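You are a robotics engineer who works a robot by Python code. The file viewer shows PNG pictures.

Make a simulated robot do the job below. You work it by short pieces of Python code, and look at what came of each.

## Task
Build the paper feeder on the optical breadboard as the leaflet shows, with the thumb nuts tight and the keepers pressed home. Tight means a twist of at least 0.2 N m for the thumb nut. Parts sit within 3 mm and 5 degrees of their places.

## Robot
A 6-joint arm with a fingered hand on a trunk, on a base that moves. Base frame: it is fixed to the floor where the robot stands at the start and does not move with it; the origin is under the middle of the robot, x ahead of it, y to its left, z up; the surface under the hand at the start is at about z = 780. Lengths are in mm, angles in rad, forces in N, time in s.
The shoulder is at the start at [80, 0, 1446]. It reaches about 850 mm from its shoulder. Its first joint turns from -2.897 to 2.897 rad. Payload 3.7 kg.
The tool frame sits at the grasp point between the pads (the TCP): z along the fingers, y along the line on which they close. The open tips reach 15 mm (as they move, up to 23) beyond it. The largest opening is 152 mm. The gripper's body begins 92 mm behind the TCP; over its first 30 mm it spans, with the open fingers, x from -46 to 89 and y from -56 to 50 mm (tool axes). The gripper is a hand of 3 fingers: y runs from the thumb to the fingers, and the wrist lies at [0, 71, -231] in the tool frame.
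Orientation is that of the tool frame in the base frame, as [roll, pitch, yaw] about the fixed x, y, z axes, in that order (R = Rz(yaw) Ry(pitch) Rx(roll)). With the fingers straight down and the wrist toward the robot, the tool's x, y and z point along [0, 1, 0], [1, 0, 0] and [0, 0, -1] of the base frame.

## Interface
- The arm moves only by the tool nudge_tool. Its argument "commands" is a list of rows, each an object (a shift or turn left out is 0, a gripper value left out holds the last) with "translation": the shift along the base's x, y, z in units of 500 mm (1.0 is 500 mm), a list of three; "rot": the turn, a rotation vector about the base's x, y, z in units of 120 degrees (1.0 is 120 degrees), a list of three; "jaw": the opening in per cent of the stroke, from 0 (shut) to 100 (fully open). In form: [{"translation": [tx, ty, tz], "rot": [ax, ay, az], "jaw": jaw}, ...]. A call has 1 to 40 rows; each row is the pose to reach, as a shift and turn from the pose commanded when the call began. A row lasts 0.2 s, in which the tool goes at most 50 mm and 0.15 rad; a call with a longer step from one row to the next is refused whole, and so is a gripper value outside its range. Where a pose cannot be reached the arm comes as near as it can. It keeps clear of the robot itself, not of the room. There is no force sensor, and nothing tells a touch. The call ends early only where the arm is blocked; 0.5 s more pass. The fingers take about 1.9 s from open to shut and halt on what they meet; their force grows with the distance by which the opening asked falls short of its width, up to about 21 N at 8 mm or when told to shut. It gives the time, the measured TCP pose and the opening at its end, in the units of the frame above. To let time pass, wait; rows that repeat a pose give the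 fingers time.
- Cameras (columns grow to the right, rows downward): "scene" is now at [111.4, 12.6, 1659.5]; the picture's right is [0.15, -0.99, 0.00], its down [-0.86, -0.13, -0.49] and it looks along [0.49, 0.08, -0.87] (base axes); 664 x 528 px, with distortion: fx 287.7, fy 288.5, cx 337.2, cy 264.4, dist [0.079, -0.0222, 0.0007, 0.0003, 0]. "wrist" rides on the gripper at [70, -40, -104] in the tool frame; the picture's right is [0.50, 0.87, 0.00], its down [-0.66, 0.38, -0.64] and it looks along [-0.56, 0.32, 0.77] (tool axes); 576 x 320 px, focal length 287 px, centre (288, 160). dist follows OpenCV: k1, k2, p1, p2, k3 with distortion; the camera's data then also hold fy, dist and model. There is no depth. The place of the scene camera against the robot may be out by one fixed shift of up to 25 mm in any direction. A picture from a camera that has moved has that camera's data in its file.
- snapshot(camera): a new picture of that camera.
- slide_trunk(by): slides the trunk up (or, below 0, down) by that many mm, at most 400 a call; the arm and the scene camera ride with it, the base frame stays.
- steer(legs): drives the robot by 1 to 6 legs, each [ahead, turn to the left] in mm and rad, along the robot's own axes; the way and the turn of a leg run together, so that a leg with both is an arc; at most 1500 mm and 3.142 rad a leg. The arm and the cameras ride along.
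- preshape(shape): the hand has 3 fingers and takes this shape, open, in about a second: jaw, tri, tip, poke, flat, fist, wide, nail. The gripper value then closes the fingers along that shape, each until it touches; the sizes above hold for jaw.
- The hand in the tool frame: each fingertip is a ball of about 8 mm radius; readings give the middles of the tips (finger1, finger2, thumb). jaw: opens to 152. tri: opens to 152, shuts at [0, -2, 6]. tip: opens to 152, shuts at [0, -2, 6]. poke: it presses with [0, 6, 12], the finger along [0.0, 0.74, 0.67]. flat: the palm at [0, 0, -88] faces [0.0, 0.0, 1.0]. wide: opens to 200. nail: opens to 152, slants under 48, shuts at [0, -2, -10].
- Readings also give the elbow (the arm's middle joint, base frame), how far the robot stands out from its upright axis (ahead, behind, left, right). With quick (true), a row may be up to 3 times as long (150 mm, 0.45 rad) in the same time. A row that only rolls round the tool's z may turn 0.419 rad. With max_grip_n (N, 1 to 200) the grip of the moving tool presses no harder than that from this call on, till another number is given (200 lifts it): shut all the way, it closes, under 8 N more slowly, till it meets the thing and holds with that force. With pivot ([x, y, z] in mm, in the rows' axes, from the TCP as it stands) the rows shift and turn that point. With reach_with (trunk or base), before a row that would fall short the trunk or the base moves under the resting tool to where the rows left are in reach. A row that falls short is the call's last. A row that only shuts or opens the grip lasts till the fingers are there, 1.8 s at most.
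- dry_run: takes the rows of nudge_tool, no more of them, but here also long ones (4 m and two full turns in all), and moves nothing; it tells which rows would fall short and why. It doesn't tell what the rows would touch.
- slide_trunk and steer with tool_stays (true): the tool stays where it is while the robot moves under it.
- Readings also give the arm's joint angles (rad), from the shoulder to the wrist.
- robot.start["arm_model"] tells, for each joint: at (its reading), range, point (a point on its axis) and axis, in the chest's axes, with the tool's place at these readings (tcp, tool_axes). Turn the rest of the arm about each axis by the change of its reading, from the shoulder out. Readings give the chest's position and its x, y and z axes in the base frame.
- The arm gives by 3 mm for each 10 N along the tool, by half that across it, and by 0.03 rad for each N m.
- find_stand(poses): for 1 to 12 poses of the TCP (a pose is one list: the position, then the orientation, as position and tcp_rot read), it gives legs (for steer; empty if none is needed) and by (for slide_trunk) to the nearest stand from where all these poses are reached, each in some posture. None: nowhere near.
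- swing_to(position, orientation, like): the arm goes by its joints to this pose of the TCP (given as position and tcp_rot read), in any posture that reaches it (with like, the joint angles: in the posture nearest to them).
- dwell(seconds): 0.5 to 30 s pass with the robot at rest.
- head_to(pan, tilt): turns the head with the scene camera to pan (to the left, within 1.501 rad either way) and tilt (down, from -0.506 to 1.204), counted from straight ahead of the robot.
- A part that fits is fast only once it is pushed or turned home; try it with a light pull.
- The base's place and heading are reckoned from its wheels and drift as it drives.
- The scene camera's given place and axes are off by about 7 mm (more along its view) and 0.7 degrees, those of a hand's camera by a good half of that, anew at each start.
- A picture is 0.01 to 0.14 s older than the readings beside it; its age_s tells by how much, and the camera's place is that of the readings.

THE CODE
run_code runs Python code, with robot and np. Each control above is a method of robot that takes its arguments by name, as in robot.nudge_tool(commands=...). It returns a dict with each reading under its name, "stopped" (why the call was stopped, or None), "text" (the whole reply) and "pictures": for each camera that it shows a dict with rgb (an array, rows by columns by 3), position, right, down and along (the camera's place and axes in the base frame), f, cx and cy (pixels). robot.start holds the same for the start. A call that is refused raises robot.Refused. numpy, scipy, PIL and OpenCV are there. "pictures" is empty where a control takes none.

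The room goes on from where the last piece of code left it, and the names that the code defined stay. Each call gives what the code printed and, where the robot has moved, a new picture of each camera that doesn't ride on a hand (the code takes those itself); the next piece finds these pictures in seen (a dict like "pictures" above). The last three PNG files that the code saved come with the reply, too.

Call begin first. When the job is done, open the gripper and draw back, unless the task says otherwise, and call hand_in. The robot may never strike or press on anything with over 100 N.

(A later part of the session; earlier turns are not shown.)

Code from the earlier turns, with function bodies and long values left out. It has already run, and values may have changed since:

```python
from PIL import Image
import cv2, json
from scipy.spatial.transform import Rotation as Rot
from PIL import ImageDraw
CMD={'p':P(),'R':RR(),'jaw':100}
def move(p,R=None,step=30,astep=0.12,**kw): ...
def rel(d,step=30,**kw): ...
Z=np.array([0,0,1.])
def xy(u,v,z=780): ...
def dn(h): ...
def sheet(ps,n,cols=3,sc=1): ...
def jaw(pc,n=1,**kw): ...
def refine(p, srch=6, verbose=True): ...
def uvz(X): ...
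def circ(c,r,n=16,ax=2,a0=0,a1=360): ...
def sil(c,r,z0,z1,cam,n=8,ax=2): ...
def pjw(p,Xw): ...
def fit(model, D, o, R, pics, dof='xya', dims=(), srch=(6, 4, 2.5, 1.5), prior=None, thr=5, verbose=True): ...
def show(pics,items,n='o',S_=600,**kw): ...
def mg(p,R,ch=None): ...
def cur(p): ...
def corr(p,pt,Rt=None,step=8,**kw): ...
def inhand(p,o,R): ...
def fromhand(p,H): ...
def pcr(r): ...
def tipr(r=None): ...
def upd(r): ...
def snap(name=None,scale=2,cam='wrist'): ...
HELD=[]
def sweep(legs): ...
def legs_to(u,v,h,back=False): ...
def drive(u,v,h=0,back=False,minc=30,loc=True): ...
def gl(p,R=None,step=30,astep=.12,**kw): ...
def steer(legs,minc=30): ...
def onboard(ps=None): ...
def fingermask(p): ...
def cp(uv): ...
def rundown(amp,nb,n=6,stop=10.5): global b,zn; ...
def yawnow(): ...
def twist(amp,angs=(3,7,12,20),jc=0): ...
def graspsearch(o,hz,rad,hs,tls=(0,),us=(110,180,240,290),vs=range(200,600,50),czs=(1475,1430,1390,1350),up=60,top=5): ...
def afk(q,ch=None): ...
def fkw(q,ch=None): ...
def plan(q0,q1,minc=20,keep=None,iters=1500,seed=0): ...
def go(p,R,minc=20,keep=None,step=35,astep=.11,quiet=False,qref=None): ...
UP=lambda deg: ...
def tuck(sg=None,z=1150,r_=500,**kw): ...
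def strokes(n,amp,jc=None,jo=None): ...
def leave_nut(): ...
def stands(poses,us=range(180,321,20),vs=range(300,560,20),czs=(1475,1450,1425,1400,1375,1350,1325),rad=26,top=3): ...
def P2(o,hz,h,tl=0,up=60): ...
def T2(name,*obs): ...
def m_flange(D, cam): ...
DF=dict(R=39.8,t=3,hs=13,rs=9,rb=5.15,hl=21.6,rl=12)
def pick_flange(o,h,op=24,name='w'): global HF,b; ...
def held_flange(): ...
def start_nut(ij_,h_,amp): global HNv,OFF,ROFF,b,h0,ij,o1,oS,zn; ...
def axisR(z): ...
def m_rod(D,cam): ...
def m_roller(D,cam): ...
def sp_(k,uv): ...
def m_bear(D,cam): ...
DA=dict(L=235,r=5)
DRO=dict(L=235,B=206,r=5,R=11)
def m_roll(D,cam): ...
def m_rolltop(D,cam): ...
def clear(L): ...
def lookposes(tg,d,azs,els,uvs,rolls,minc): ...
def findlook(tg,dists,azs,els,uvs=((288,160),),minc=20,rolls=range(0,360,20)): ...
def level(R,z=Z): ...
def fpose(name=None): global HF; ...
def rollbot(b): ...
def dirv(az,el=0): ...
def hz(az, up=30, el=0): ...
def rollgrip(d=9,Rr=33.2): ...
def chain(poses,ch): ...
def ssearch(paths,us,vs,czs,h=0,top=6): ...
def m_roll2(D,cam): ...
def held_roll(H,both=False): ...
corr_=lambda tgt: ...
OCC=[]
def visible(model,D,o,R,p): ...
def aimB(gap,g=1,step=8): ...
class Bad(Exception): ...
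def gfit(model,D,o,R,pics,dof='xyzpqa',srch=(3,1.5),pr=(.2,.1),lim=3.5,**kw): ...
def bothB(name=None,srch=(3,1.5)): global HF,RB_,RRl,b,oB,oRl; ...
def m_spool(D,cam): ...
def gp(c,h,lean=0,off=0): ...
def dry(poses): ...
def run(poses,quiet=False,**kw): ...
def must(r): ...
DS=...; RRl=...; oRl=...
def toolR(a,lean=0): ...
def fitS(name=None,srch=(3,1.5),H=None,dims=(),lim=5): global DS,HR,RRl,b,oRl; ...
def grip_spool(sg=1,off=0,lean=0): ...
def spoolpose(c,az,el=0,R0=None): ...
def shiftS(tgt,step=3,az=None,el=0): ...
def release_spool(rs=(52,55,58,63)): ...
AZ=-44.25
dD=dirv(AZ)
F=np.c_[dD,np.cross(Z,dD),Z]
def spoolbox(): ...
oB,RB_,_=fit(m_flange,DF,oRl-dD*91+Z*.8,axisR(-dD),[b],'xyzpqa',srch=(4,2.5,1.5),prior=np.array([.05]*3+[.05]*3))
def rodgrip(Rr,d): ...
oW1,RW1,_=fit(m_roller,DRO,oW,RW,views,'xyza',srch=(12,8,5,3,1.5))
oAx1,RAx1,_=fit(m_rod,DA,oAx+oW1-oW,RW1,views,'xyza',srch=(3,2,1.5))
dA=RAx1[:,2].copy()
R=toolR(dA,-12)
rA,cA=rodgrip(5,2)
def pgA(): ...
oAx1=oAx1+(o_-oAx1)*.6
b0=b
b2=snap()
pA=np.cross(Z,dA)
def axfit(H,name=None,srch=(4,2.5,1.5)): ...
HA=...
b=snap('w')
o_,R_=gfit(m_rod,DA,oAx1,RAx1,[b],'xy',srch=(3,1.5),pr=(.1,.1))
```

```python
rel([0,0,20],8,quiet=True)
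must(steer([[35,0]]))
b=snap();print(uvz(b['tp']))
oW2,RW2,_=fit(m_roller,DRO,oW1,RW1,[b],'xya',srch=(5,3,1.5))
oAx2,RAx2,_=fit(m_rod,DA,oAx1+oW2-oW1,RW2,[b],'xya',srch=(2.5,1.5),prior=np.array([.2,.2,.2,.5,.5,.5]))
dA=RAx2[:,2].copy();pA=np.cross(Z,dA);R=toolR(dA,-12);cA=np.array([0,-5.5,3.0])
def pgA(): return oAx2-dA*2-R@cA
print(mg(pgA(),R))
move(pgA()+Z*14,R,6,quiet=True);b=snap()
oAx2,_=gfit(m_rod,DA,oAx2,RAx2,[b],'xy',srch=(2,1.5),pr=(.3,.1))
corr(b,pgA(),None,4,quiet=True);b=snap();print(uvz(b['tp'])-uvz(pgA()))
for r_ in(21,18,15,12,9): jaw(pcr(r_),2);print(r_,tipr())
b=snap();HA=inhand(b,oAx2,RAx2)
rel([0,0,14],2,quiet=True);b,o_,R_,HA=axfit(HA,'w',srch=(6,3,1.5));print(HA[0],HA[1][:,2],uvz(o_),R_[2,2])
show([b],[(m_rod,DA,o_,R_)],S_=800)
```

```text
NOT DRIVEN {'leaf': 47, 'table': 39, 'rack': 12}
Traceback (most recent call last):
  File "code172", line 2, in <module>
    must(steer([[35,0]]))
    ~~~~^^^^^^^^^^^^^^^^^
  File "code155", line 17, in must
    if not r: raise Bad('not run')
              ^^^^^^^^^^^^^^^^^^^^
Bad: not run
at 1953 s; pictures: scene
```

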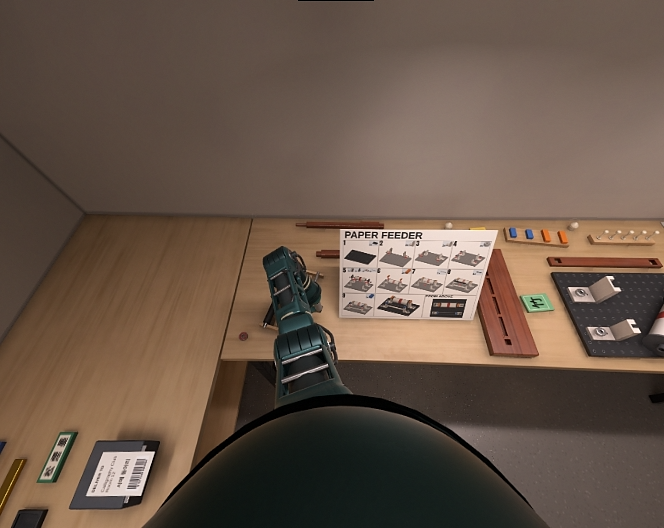

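```python
rel([0,0,25],8,quiet=True)
must(steer([[35,0]]))
b=snap();print(uvz(b['tp']))
oW2,RW2,_=fit(m_roller,DRO,oW1,RW1,[b],'xya',srch=(5,3,1.5))
oAx2,RAx2,_=fit(m_rod,DA,oAx1+oW2-oW1,RW2,[b],'xya',srch=(2.5,1.5),prior=np.array([.2,.2,.2,.5,.5,.5]))
assert np.linalg.norm(oAx2-oAx1)<7
dA=RAx2[:,2].copy();pA=np.cross(Z,dA);R=toolR(dA,-12);cA=np.array([0,-5.5,3.0])
def pgA(): return oAx2-dA*2-R@cA
print(mg(pgA(),R))
move(pgA()+Z*35,R,10,quiet=True);move(pgA()+Z*14,R,6,quiet=True);b=snap()
oAx2,_=gfit(m_rod,DA,oAx2,RAx2,[b],'xy',srch=(2,1.5),pr=(.3,.1))
corr(b,pgA(),None,4,quiet=True);b=snap();print(uvz(b['tp'])-uvz(pgA()))
for r_ in(21,18,15,12,9): jaw(pcr(r_),2);print(r_,tipr())
b=snap();HA=inhand(b,oAx2,RAx2)
rel([0,0,14],2,quiet=True);b,o_,R_,HA=axfit(HA,'w',srch=(6,3,1.5));print(HA[0],HA[1][:,2],uvz(o_),R_[2,2])
show([b],[(m_rod,DA,o_,R_)],S_=800)
```

```text
[523.027 619.787 862.3  ]
fit n [90] med 0.14 uvz [535.25 650.26 798.38] yaw -104.74 zax [ 0.995 -0.096  0.   ] {}
fit n [37] med 0.06 uvz [522.06 602.64 798.7 ] yaw -104.75 zax [ 0.995 -0.096  0.   ] {}
0.53
[-0.327  1.04   1.822]
21 [[20.8, 5.9], [21.0, 6.4], [20.8, 5.8]]
18 [[18.0, 6.4], [17.5, 5.7], [18.7, 6.1]]
15 [[7.4, 1.7], [7.7, 2.4], [16.7, 5.7]]
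12 [[6.0, 1.4], [6.1, 2.1], [15.3, 5.7]]
9 [[6.0, 1.4], [6.1, 2.1], [15.3, 5.7]]
[-3.132 -6.588  1.706] [-1.     0.     0.019] [523.039 600.476 814.74 ] -0.011875304174854304
at 1966 s; pictures: scene, w.png, o.png
```

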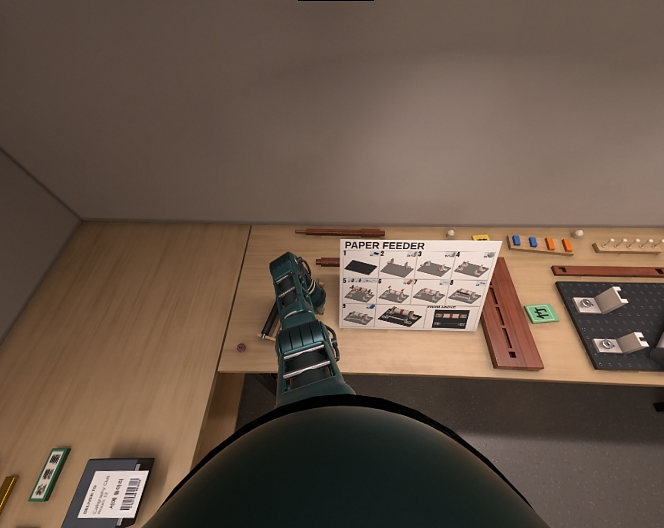

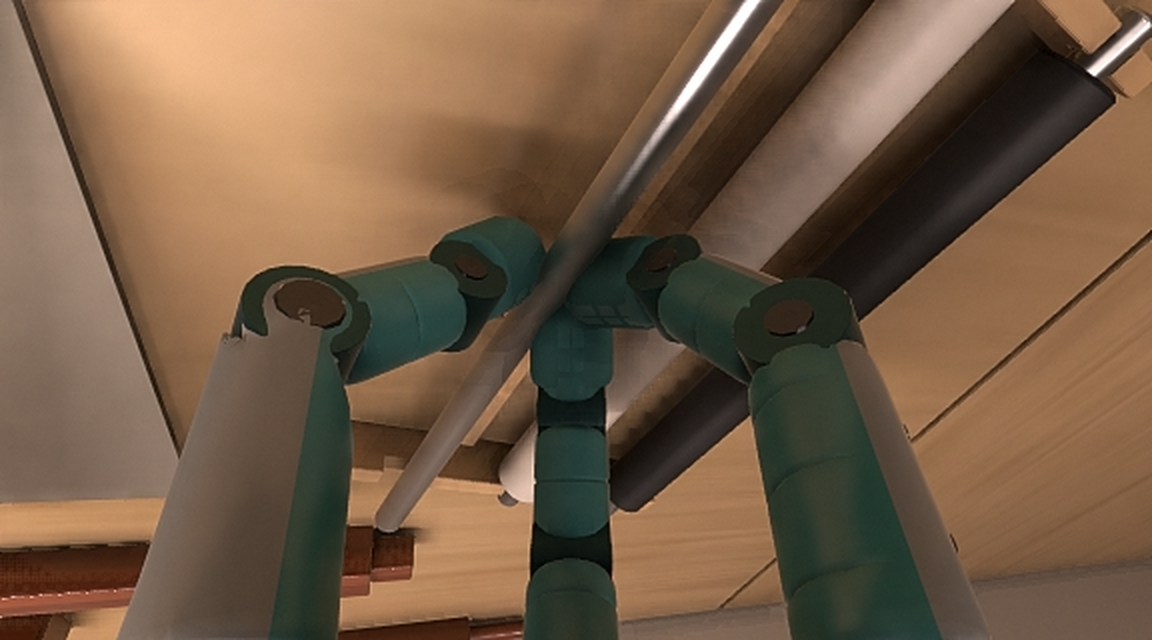

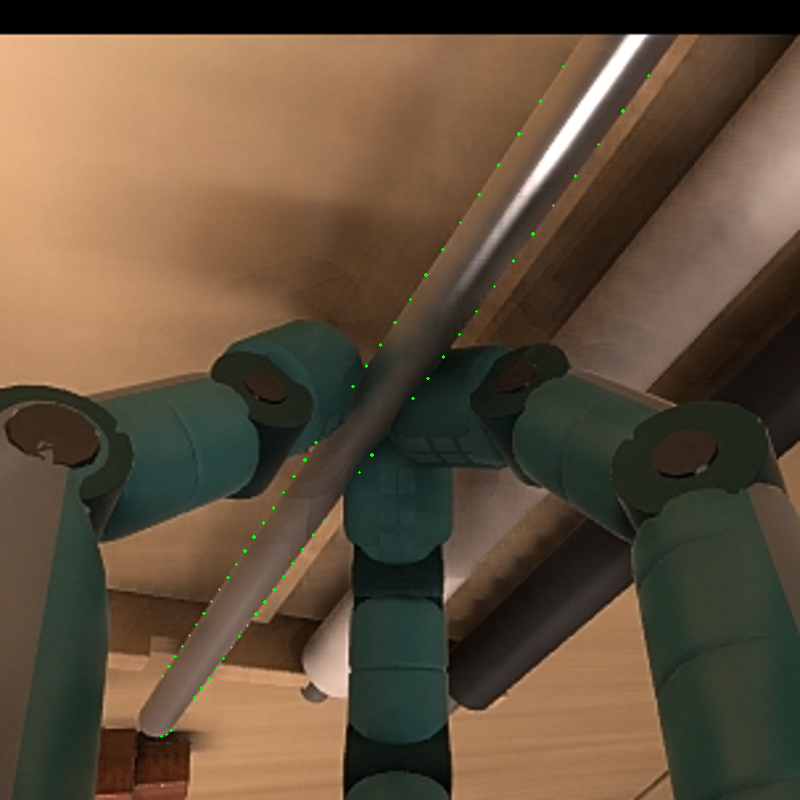

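```python
HELD[:]=[(HA[0]+HA[1]@[0,0,z],6) for z in np.linspace(-115,115,11)]
hubN=oRl-dD*107.9+Z*.4
P3=[(hubN-dD*s-toolR(dD,-12)@[0,-6.6,1.7],toolR(dD,-12)) for s in(150,80,25)];P4=[(hubN-dD*s,hz(AZ,30)) for s in(110,10)]
for r in ssearch([P3,P4],range(0,161,30),range(-50,131,30),(1440,1420,1400,1380,1360),h=-44,top=6): print(r)
must(gl(CMD['p']+Z*55,None,12,minc=0))
must(go(xy(440,560,980),dn(110),20,keep=UP(20)))
b,o_,R_,HA=axfit(HA,'w');print(HA[0],HA[1][:,2],uvz(o_),R_[2,2])
```

```text
(0.46, 120, 10, 1440, [0.46, 0.48])
(0.43, 90, 10, 1440, [0.43, 0.46])
(0.43, 120, 40, 1420, [0.43, 0.48])
(0.43, 150, 100, 1400, [0.45, 0.43])
(0.42, 120, -20, 1440, [0.42, 0.42])
(0.42, 120, 100, 1400, [0.42, 0.48])
t1968 uvz [518.8 606.1 873. ] h 75.0 w 14.4 m 0.2 cz 1448  
t1969 uvz [437.9 559.4 981.7] h 109.9 w 14.4 m 0.01 cz 1448  
[-3.252 -6.436  2.428] [-1.     0.001  0.017] [443.173 554.447 979.284] -0.010398722874719785
at 1969 s; pictures: scene, w.png
```

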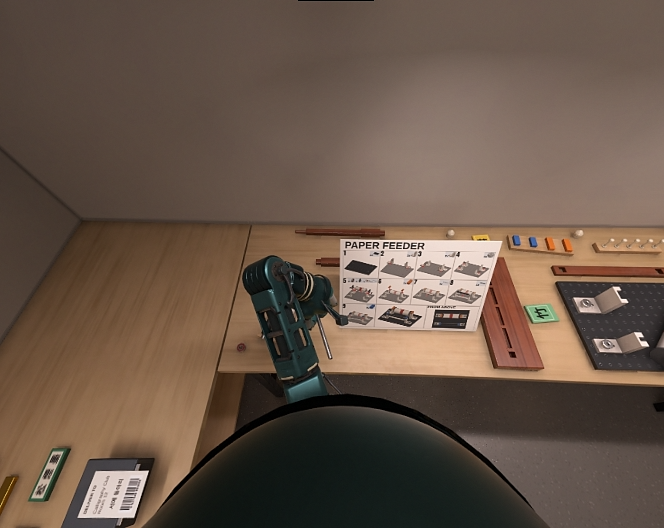

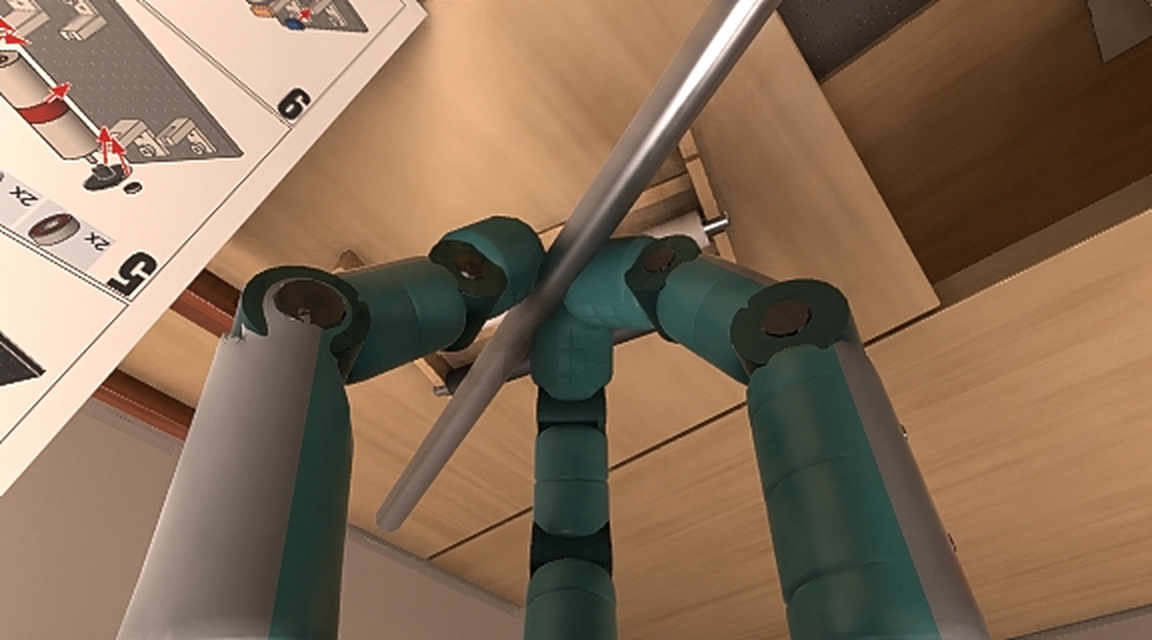

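```python
must(steer([[-70,0]]))
legs=legs_to(92,12,-44);print(legs,sweep(legs))
must(drive(92,12,-44))
b,o_,R_,HA=axfit(HA,'w');print(HA[0],HA[1][:,2],uvz(o_),R_[2,2])
```

```text
[[0, -1.3015025097713733], [494.72734328699113, 0], [0, 0.5250413622438126]] {'strut': 84, 'column': 71}
{'strut': 84, 'column': 71}  loc: inl 267 / 779 vspan -1060.0 377.0 shift [ 1.4 -6.1] turn -1.05
base [99.  9.] -44.2
[-3.711 -6.487  2.421] [-1.     0.002  0.021] [ 437.644 -232.713  979.782] -0.014458670504606773
at 1979 s; pictures: scene, w.png
```

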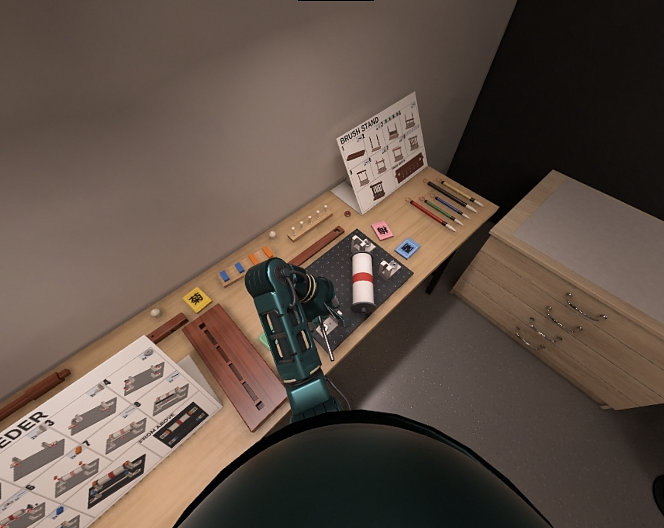

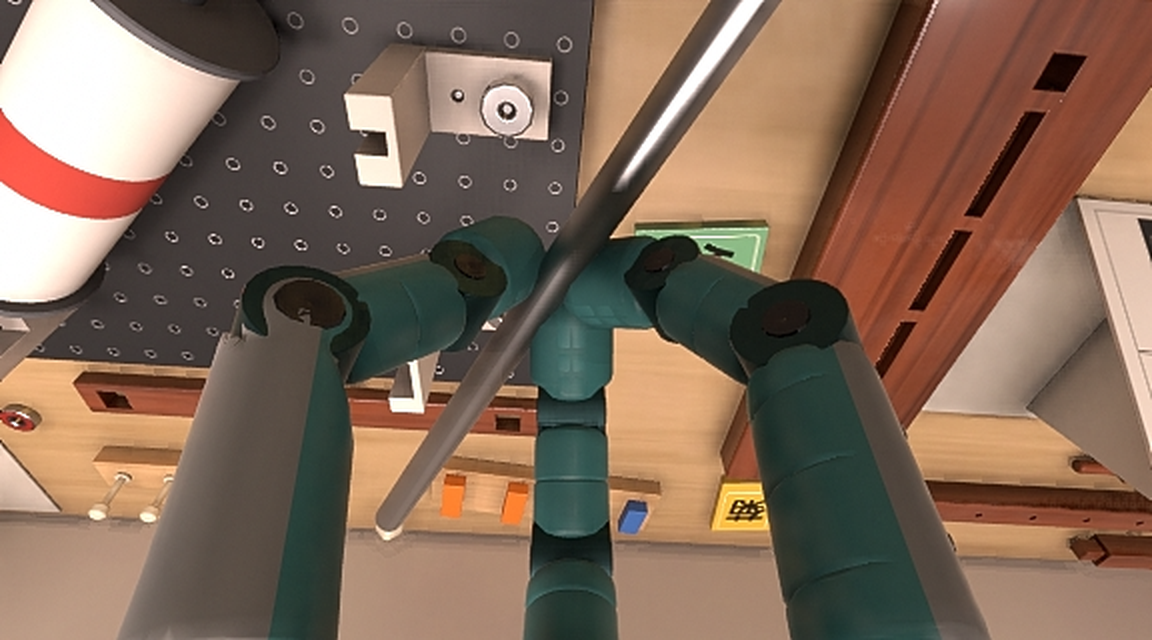

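```python
b=onboard([snap()])
oRl_,RRl_,_=fit(m_spool,DS,oRl,RRl,[b],'xya',srch=(3,1.5))
HA=(np.array([-3.2,-6.55,2.1]),HA[1])
def axpose(tip,a,lean=-12):
    Rt=toolR(a,lean);Rt=Rot.from_rotvec(np.cross(Rt@HA[1][:,2],a)).as_matrix()@Rt;return tip-a*117.5-Rt@HA[0],Rt
hubN=oB+RB_[:,2]*16.8;print(uvz(hubN))
p,R=axpose(hubN-dD*40+Z*30,dD);print(mg(p,R))
must(go(p,R,15,keep=UP(25)))
p,R=axpose(hubN-dD*15,dD);must(gl(p,R,8,minc=3))
b=refine(snap('w'))
show([b],[(m_rod,DA,*fromhand(b,HA)),(m_flange,DF,oB,RB_)],S_=900,size=90,pts=[hubN])
```

```text
board shift [ 3.4 -1.5 -0.1] 0.08 rings [44] med 0.05
fit n [121] med 0.14 uvz [ 472.98 -444.9   837.53] yaw -134.29 zax [ 0.819 -0.574  0.001] {}
[ 395.653 -369.605  837.746]
0.39
t1980 uvz [ 286.5 -252.3  869.5] h 45.5 w 14.3 m 0.39 cz 1448  
NOT RUN {'table': 52, 'board': 33, 'nL': 58, 'sp0': -6, 'sp1': 25, 'sp2': 55} 0.0
Traceback (most recent call last):
  File "code176", line 9, in <module>
    p,R=axpose(hubN-dD*15,dD);must(gl(p,R,8,minc=3))
                              ~~~~^^^^^^^^^^^^^^^^^^
  File "code155", line 17, in must
    if not r: raise Bad('not run')
              ^^^^^^^^^^^^^^^^^^^^
Bad: not run
at 1980 s; pictures: scene
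```

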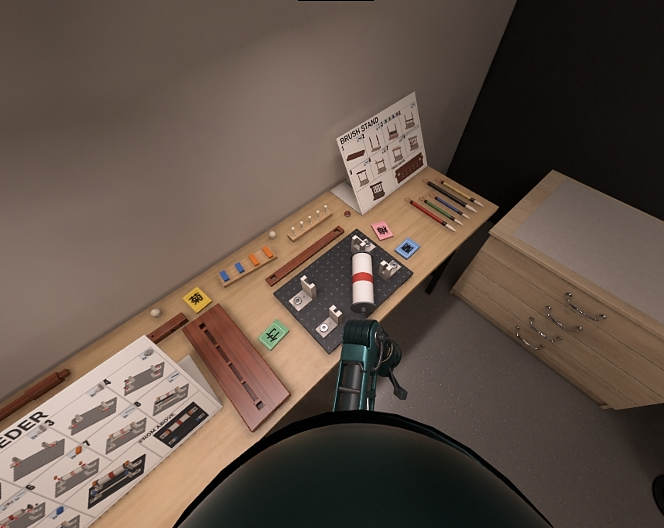

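```python
must(gl(p,R,8,minc=3,skip=('sp0',)))
b=refine(snap('w'))
show([b],[(m_rod,DA,*fromhand(b,HA)),(m_flange,DF,oB,RB_)],S_=900,size=90,pts=[hubN])
s=snap(cam='scene');Image.fromarray(s['rgb'][270:370,315:415]).resize((900,900),Image.BICUBIC).save('z.png')
```

```text
t1982 uvz [ 303.5 -271.4  841.3] h 45.6 w 14.3 m 0.48 cz 1447  
rings 21 corr [ 0.02  0.06 -0.52] [ 0.3 -0.9 -1.9]
at 1982 s; pictures: scene, w.png, o.png, z.png
```

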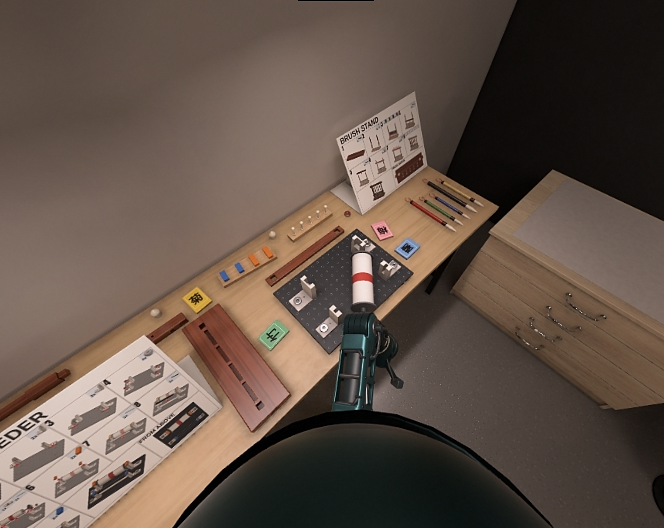

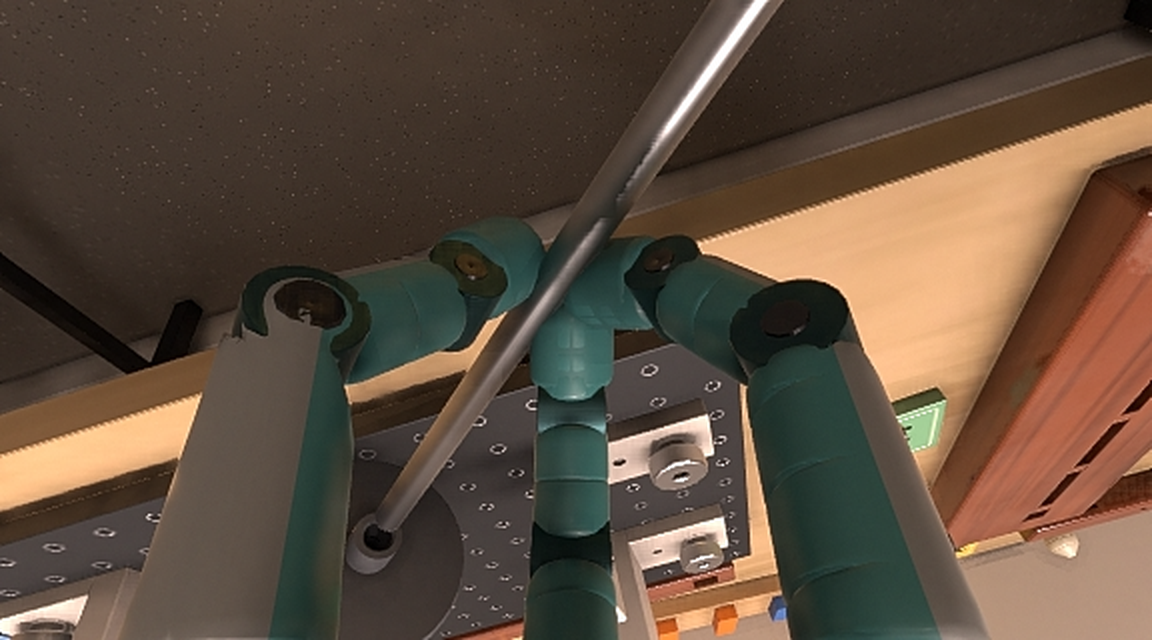

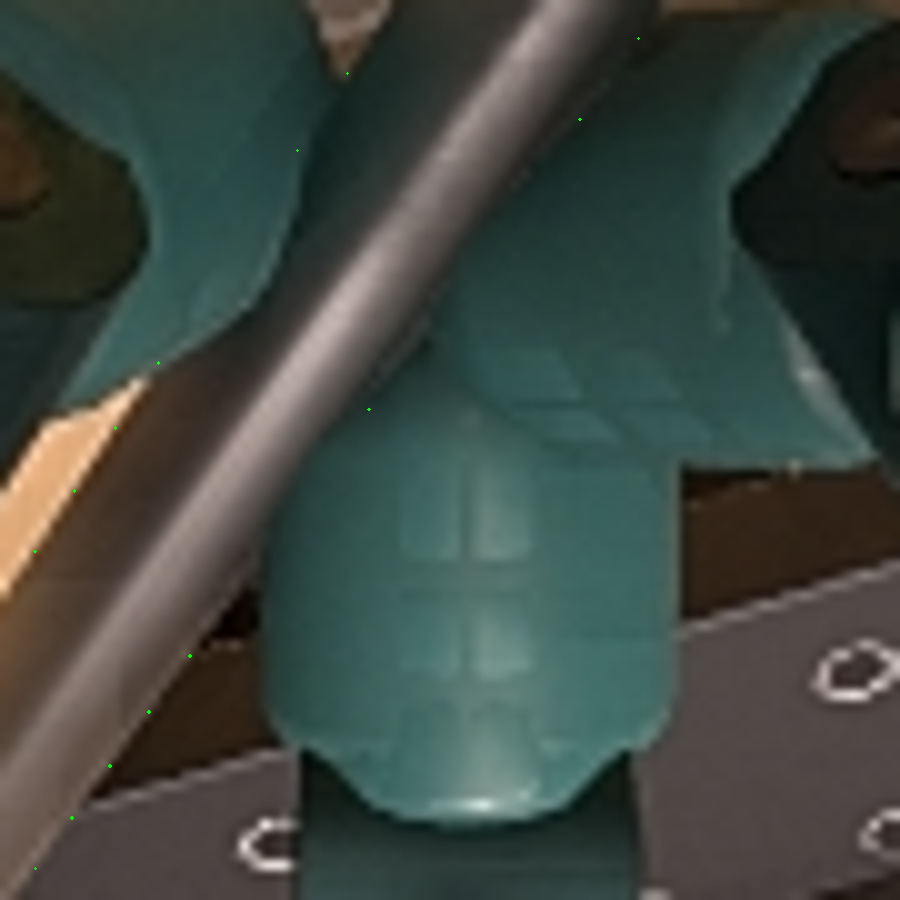

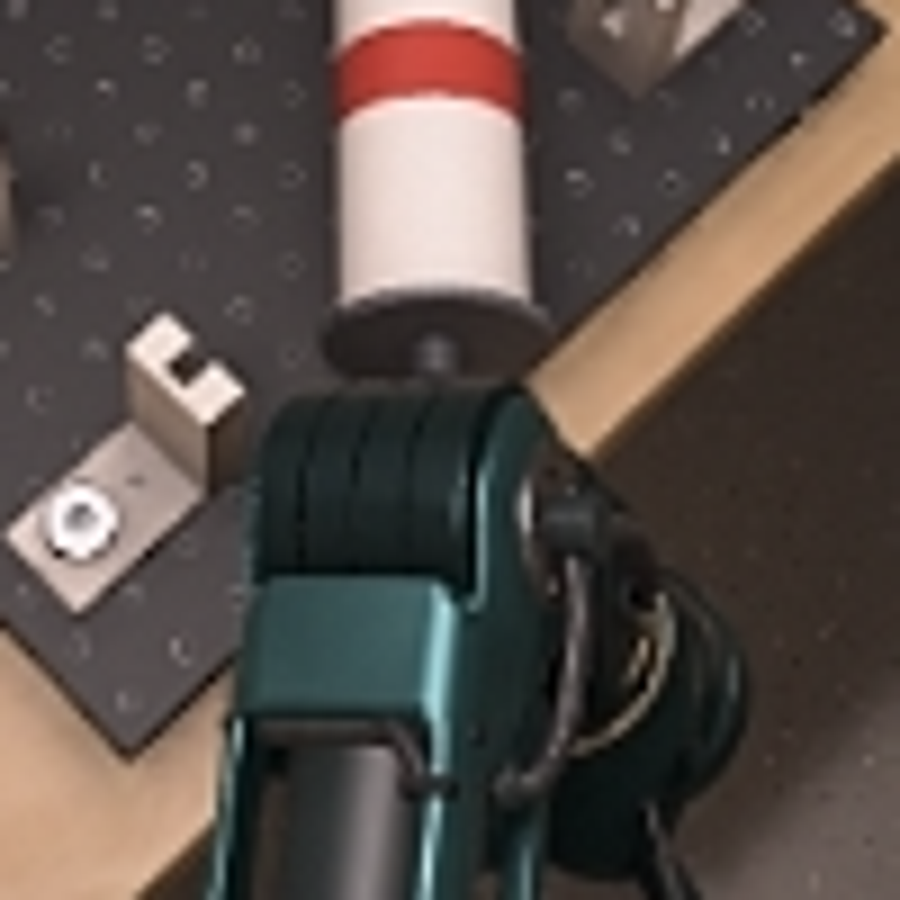

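```python
def ring(c,a,r,n=40):
    A=axisR(a);t=np.arange(n)*2*np.pi/n;return c+np.outer(np.cos(t),A[:,0])*r+np.outer(np.sin(t),A[:,1])*r
def zoom(p,c,sets,size=44,S_=700,gam=.7):
    u0,v0=(np.round(pjw(p,np.array([c]))[0])-size//2).astype(int);a=np.pad(p['rgb'],((200,200),(200,200),(0,0)))[v0+200:v0+200+size,u0+200:u0+200+size]
    a=(np.clip((a/255.)**gam*1.1,0,1)*255).astype('u1');k=S_/size;im=Image.fromarray(a).resize((S_,S_),Image.BICUBIC);d=ImageDraw.Draw(im)
    for X,col in sets:
        for q in pjw(p,np.array(X)): x,y=(q+.5-[u0,v0])*k;d.ellipse([x-1.5,y-1.5,x+1.5,y+1.5],fill=col)
    return np.array(im)
def m_rod2(D,cam):
    L=D['L']/2;c=D.get('c',.6);E=sil((0,0,0),D['r'],-L+c,L-c,cam,80)+[circ((0,0,s*(L-c)),D['r'],20) for s in(1,-1)]
    return E,[('cyl',(0,0,0),D['r'],-L+c,L-c,2)]
_fm0=fingermask
o_,R_=fromhand(b,HA);tip=o_+R_[:,2]*117.5
G_=(0,255,0);M_=(255,0,255)
sets=[(ring(tip-R_[:,2]*.6,R_[:,2],5),G_),(ring(tip-R_[:,2]*20,R_[:,2],5),G_),(ring(hubN,RB_[:,2],5.3),M_),(ring(hubN,RB_[:,2],9),M_)]
sheet([zoom(b,hubN,sets),zoom(b,hubN,[])],'z',cols=2);print(F.T@(tip-hubN),np.degrees(F.T@R_[:,2]))
```

```text
[-13.818  -0.252  -0.328] [57.296 -0.175  0.   ]
at 1982 s; pictures: z.png
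```

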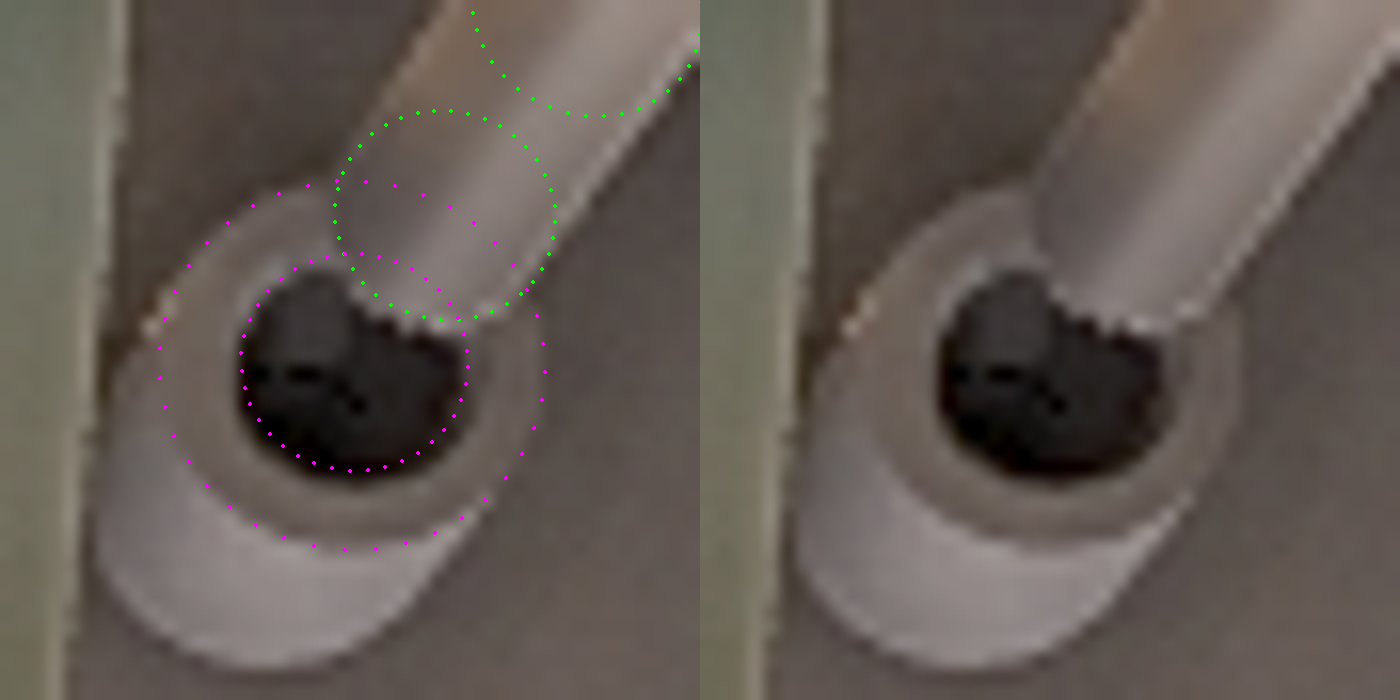

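```python
ims=[]
def axstep(depth,g=.6,step=2):
    global b,tip
    e=F.T@(tip-hubN);move(CMD['p']+dD*(depth-e[0])-g*(F[:,1]*e[1]+Z*e[2]),None,step,quiet=True)
    b=refine(snap(),verbose=False);o_,R_=fromhand(b,HA);tip=o_+R_[:,2]*117.5
    print(depth,(F.T@(tip-hubN)).round(2),'lag',(F.T@(cur(b)[0]-CMD['p'])).round(1),tipr())
    ims.append(zoom(b,hubN,[(ring(tip-R_[:,2]*.6,R_[:,2],5,20),G_),(ring(hubN,RB_[:,2],9,20),M_)],S_=480))
for d_ in(-5,-1.5,1.5): axstep(d_)
sheet(ims,'z',cols=3)
```

```text
-5 [-7.33 -0.06 -0.26] lag [-1.1  0.2 -0.4] [[6.0, 1.4], [6.1, 2.1], [15.3, 5.7]]
-1.5 [-1.62 -0.17 -0.08] lag [-1.2 -0.  -0.3] [[6.0, 1.4], [6.1, 2.1], [15.3, 5.7]]
1.5 [ 1.06 -0.07  0.7 ] lag [-1.7  0.   0.3] [[6.0, 1.4], [6.1, 2.1], [15.3, 5.7]]
at 1985 s; pictures: scene, z.png
```

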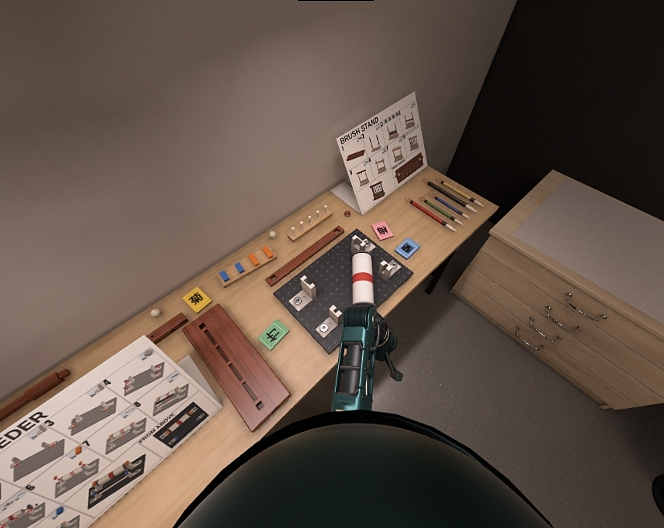

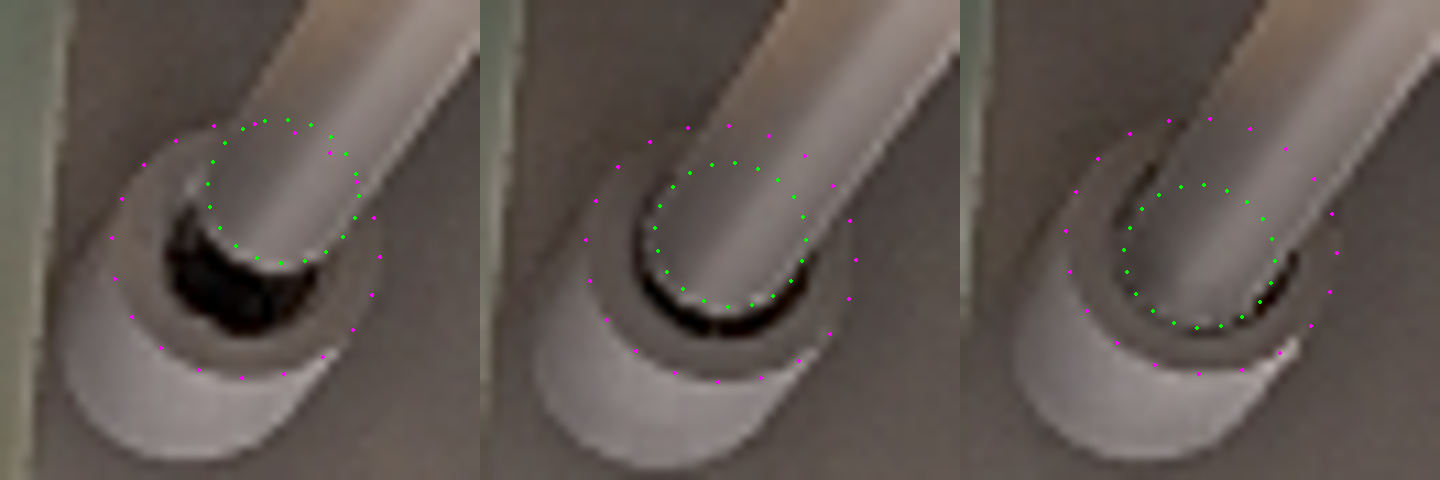

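```python
ims=[]
for d_ in(4,8,14,22,32,44):
    axstep(d_,.4,2 if d_<15 else 3)
    lag=F.T@(cur(b)[0]-CMD['p'])
    if lag[0]<-3.2: print('jam?');break
sheet(ims,'z',cols=3);snap('w');
```

```text
4 [ 4.8  -0.01 -0.28] lag [-0.9  0.  -0.5] [[6.0, 1.4], [6.1, 2.1], [15.3, 5.7]]
8 [ 8.47 -0.07  0.84] lag [-0.4 -0.1  0.7] [[6.0, 1.4], [6.1, 2.1], [15.3, 5.7]]
14 [14.19  0.14 -0.25] lag [-0.2  0.1 -0.1] [[6.0, 1.4], [6.1, 2.1], [15.3, 5.7]]
22 [22.44  0.25 -0.12] lag [ 0.2  0.3 -0.1] [[6.0, 1.4], [6.1, 2.1], [15.3, 5.7]]
32 [31.71  0.35  0.07] lag [-0.1  0.6  0. ] [[6.0, 1.4], [6.1, 2.1], [15.3, 5.7]]
44 [42.98 -1.22 -0.92] lag [-1.1 -0.9 -0.8] [[6.0, 1.4], [6.1, 2.1], [15.3, 5.7]]
at 1991 s; pictures: scene, z.png, w.png
```

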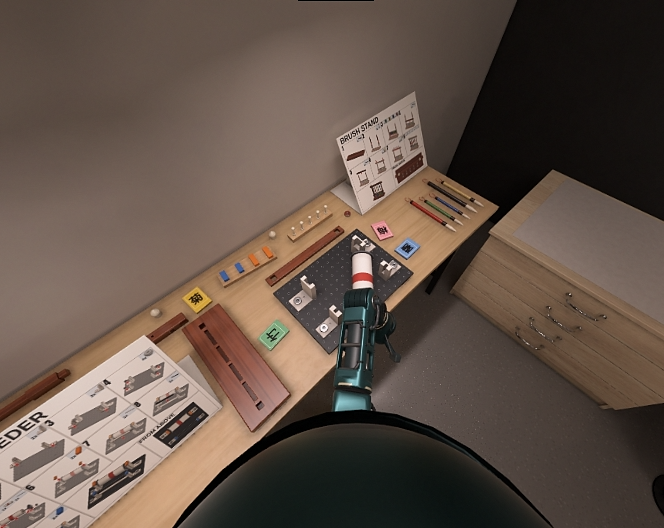

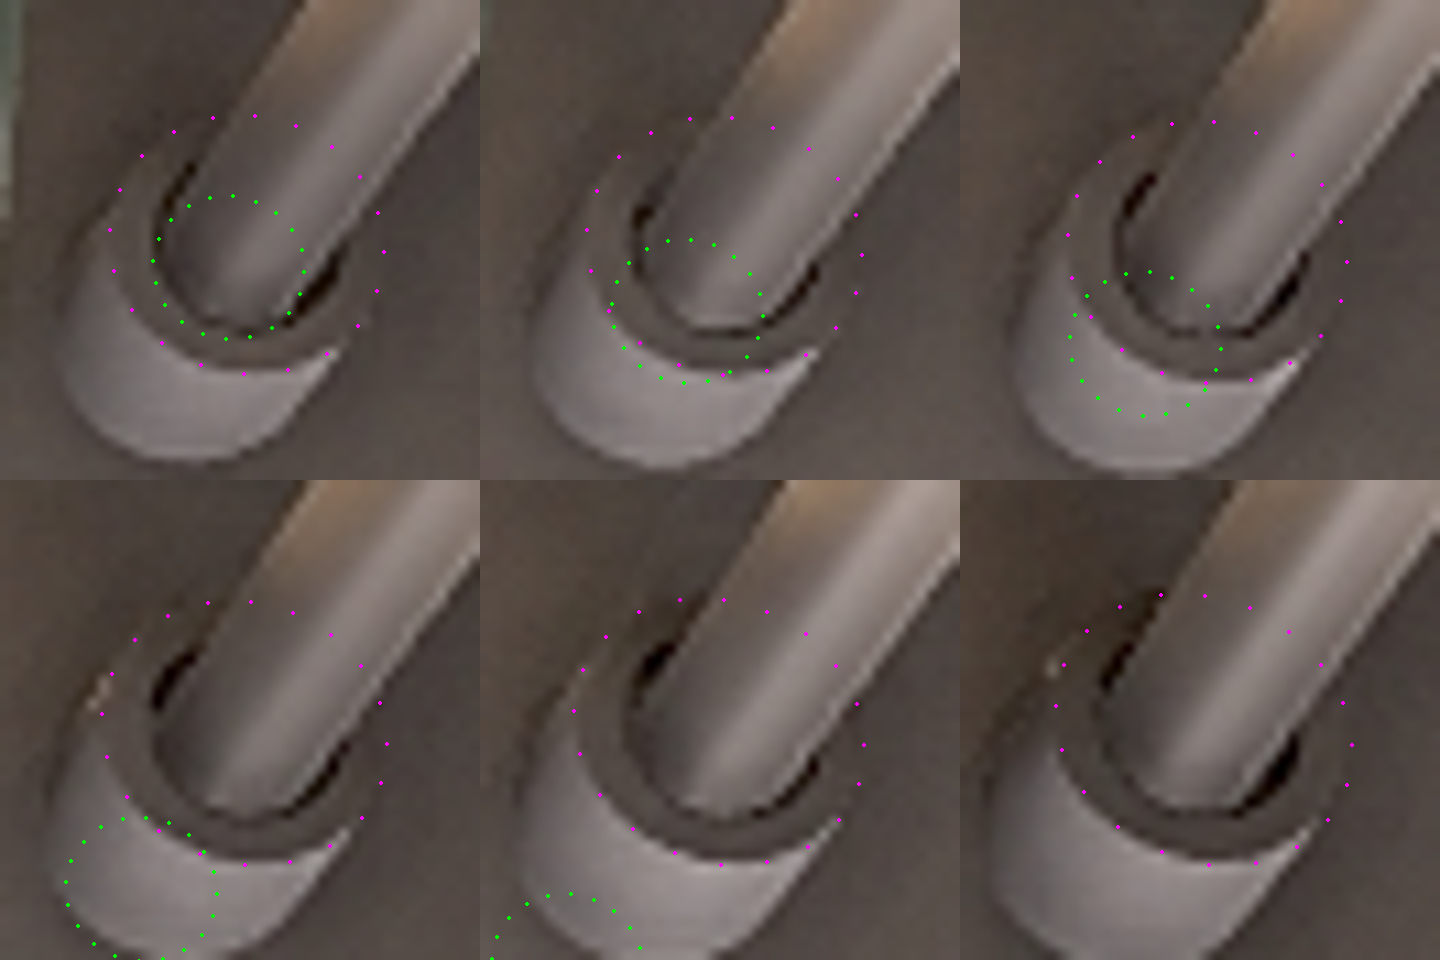

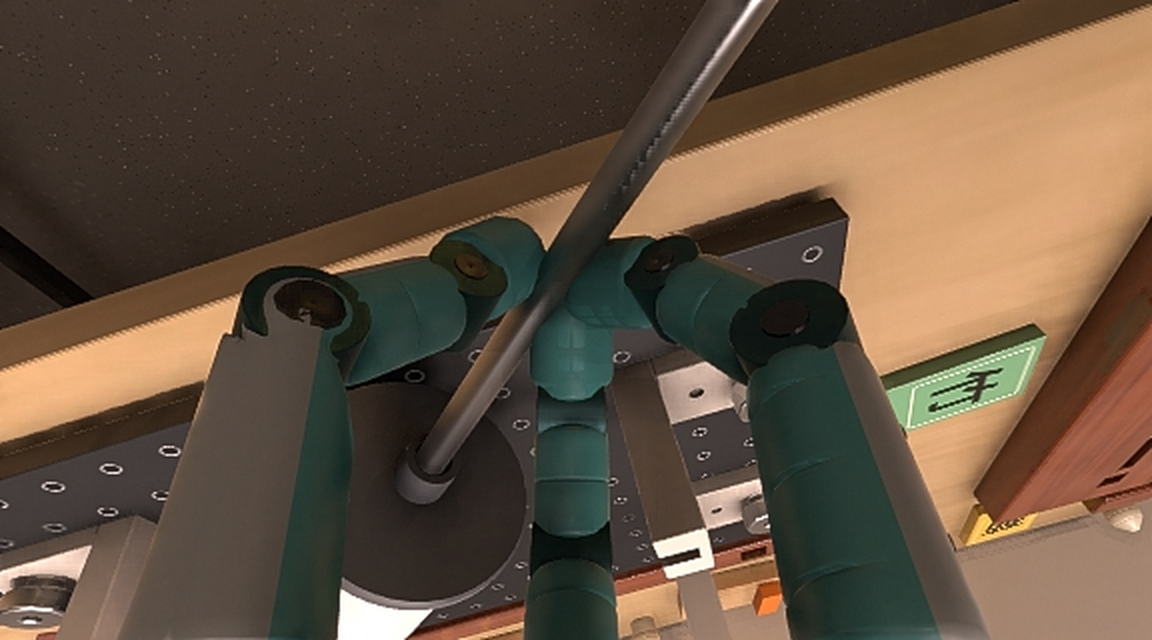

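```python
ims=[]
for d_ in(58,72,84):
    axstep(d_,.4,3)
    lag=F.T@(cur(b)[0]-CMD['p'])
    if lag[0]<-3.2: raise Bad('jam?')
rel([0,0,-1.5],1,quiet=True)
for r_ in(13,15,17,19): jaw(pcr(r_),2)
HELD.clear()
b=refine(snap('w'),verbose=False);print(tipr())
oX,RX,_=fit(m_rod2,DA,hubN-dD*33.5-Z*1.5,axisR(dirv(AZ,2)),[b],'xyzpqa',srch=(6,4,2.5,1.5),prior=np.array([.2]*3+[.05]*3));print(F.T@(oX-hubN),np.degrees(F.T@RX[:,2]))
show([b],[(m_rod2,DA,oX,RX),(m_flange,DF,oB,RB_)],S_=900)
```

```text
58 [59.16 -0.32 -0.58] lag [ 0.1 -0.5 -0.9] [[6.0, 1.4], [6.1, 2.1], [15.3, 5.7]]
72 [70.57 -0.31  0.9 ] lag [-1.4 -0.6  0.3] [[6.0, 1.4], [6.1, 2.1], [15.3, 5.7]]
84 [85.36  0.45  0.05] lag [-0.   0.1 -0.2] [[6.0, 1.4], [6.1, 2.1], [15.3, 5.7]]
[[12.3, 2.6], [9.7, 3.4], [19.6, 4.8]]
fit n [85] med 0.08 uvz [ 371.25 -346.55  837.13] yaw -135.82 zax [ 0.801 -0.594  0.074] {}
[-33.565  -0.514  -0.612] [57.119 -1.571  4.219]
at 2000 s; pictures: scene, w.png, o.png
```

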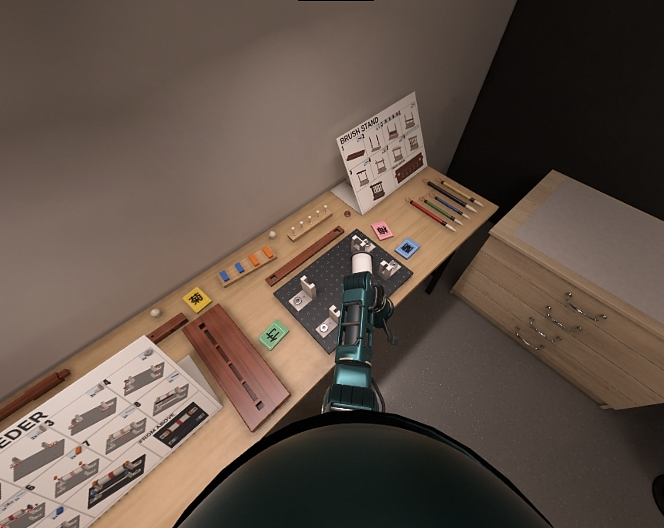

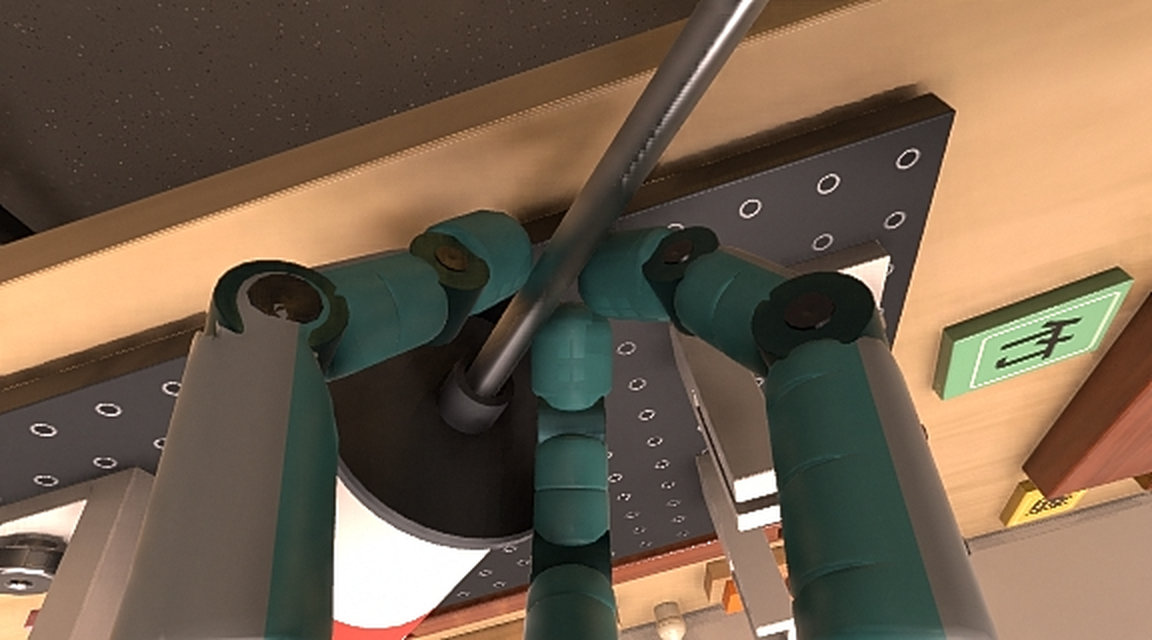

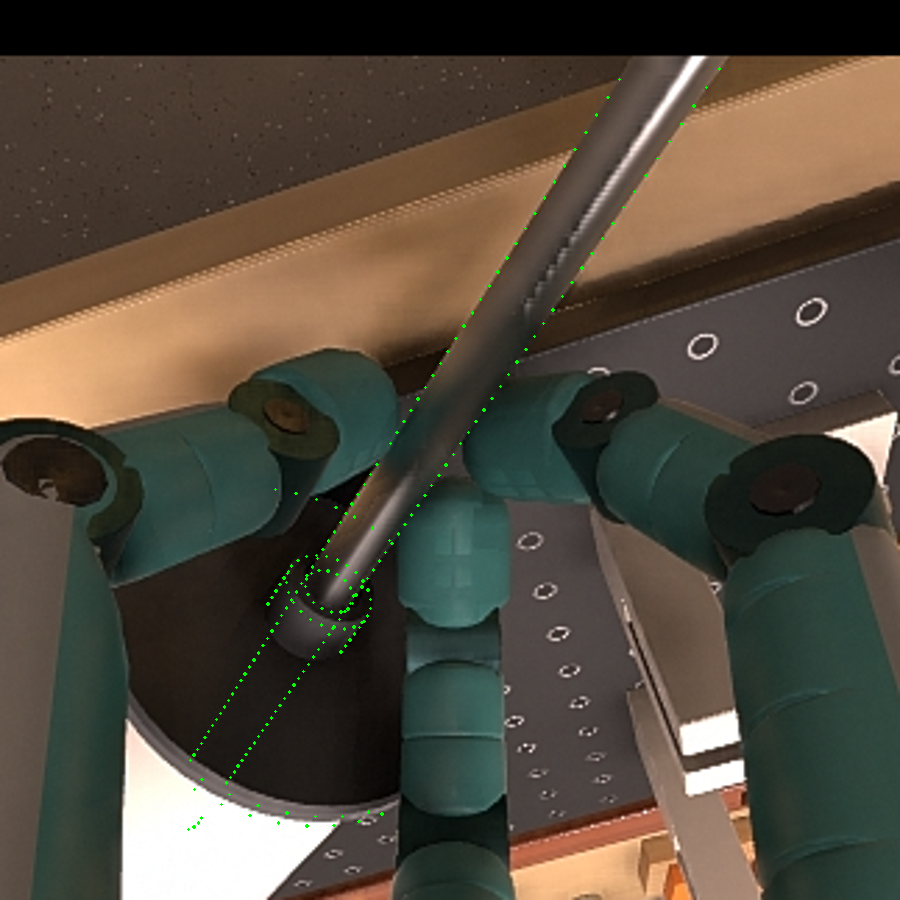

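```python
jaw(pcr(22.5),2);print(tipr())
rel(-dD*6+Z*1,2,quiet=True);jaw(pcr(27),2);print(tipr())
rel(-dD*6+Z*16,4,quiet=True)
b=refine(snap(),verbose=False);v1=b
rel(-dD*70+Z*5,10,quiet=True);b=refine(snap('w'),verbose=False);v2=b
rel(-F[:,1]*30,10,quiet=True);b=refine(snap(),verbose=False);v3=b
oB,RB_,_=fit(m_flange,DF,oB,RB_,[v1,v2,v3],'xyzpqa',srch=(4,2.5,1.5),prior=np.array([.05]*6));hubN=oB+RB_[:,2]*16.8;print(F.T@(oB-oRl),np.degrees(F.T@RB_[:,2]))
OCC[:]=[(oB,RB_,[('cyl',(0,0,0),41,-200,4.5,2),('cyl',(0,0,0),9.5,0,17.5,2)])]
oX,RX,_=fit(m_rod2,DA,hubN-dD*33.5-Z*2.5,axisR(dirv(AZ,4)),[v1,v2,v3],'xyzpqa',srch=(6,4,2.5,1.5),prior=np.array([.05]*6));OCC.clear();print(F.T@(oX-hubN),np.degrees(F.T@RX[:,2]))
show([v1,v2,v3],[(m_rod2,DA,oX,RX),(m_flange,DF,oB,RB_)],S_=640)
```

```text
[[21.4, 6.5], [21.9, 6.6], [23.0, 4.9]]
[[27.3, 5.9], [27.3, 6.3], [26.4, 5.7]]
fit n [47, 68, 84] med 0.25 uvz [ 406.86 -380.55  837.6 ] yaw 44.66 zax [-0.807  0.59  -0.019] {}
[-92.221  -0.06    0.065] [-57.275   1.133  -1.064]
fit n [83, 118, 101] med 0.17 uvz [ 371.95 -344.45  833.84] yaw -134.54 zax [ 0.79  -0.605  0.099] {}
[-33.398   1.163  -3.444] [56.965 -2.401  5.661]
at 2007 s; pictures: scene, w.png, o.png
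```

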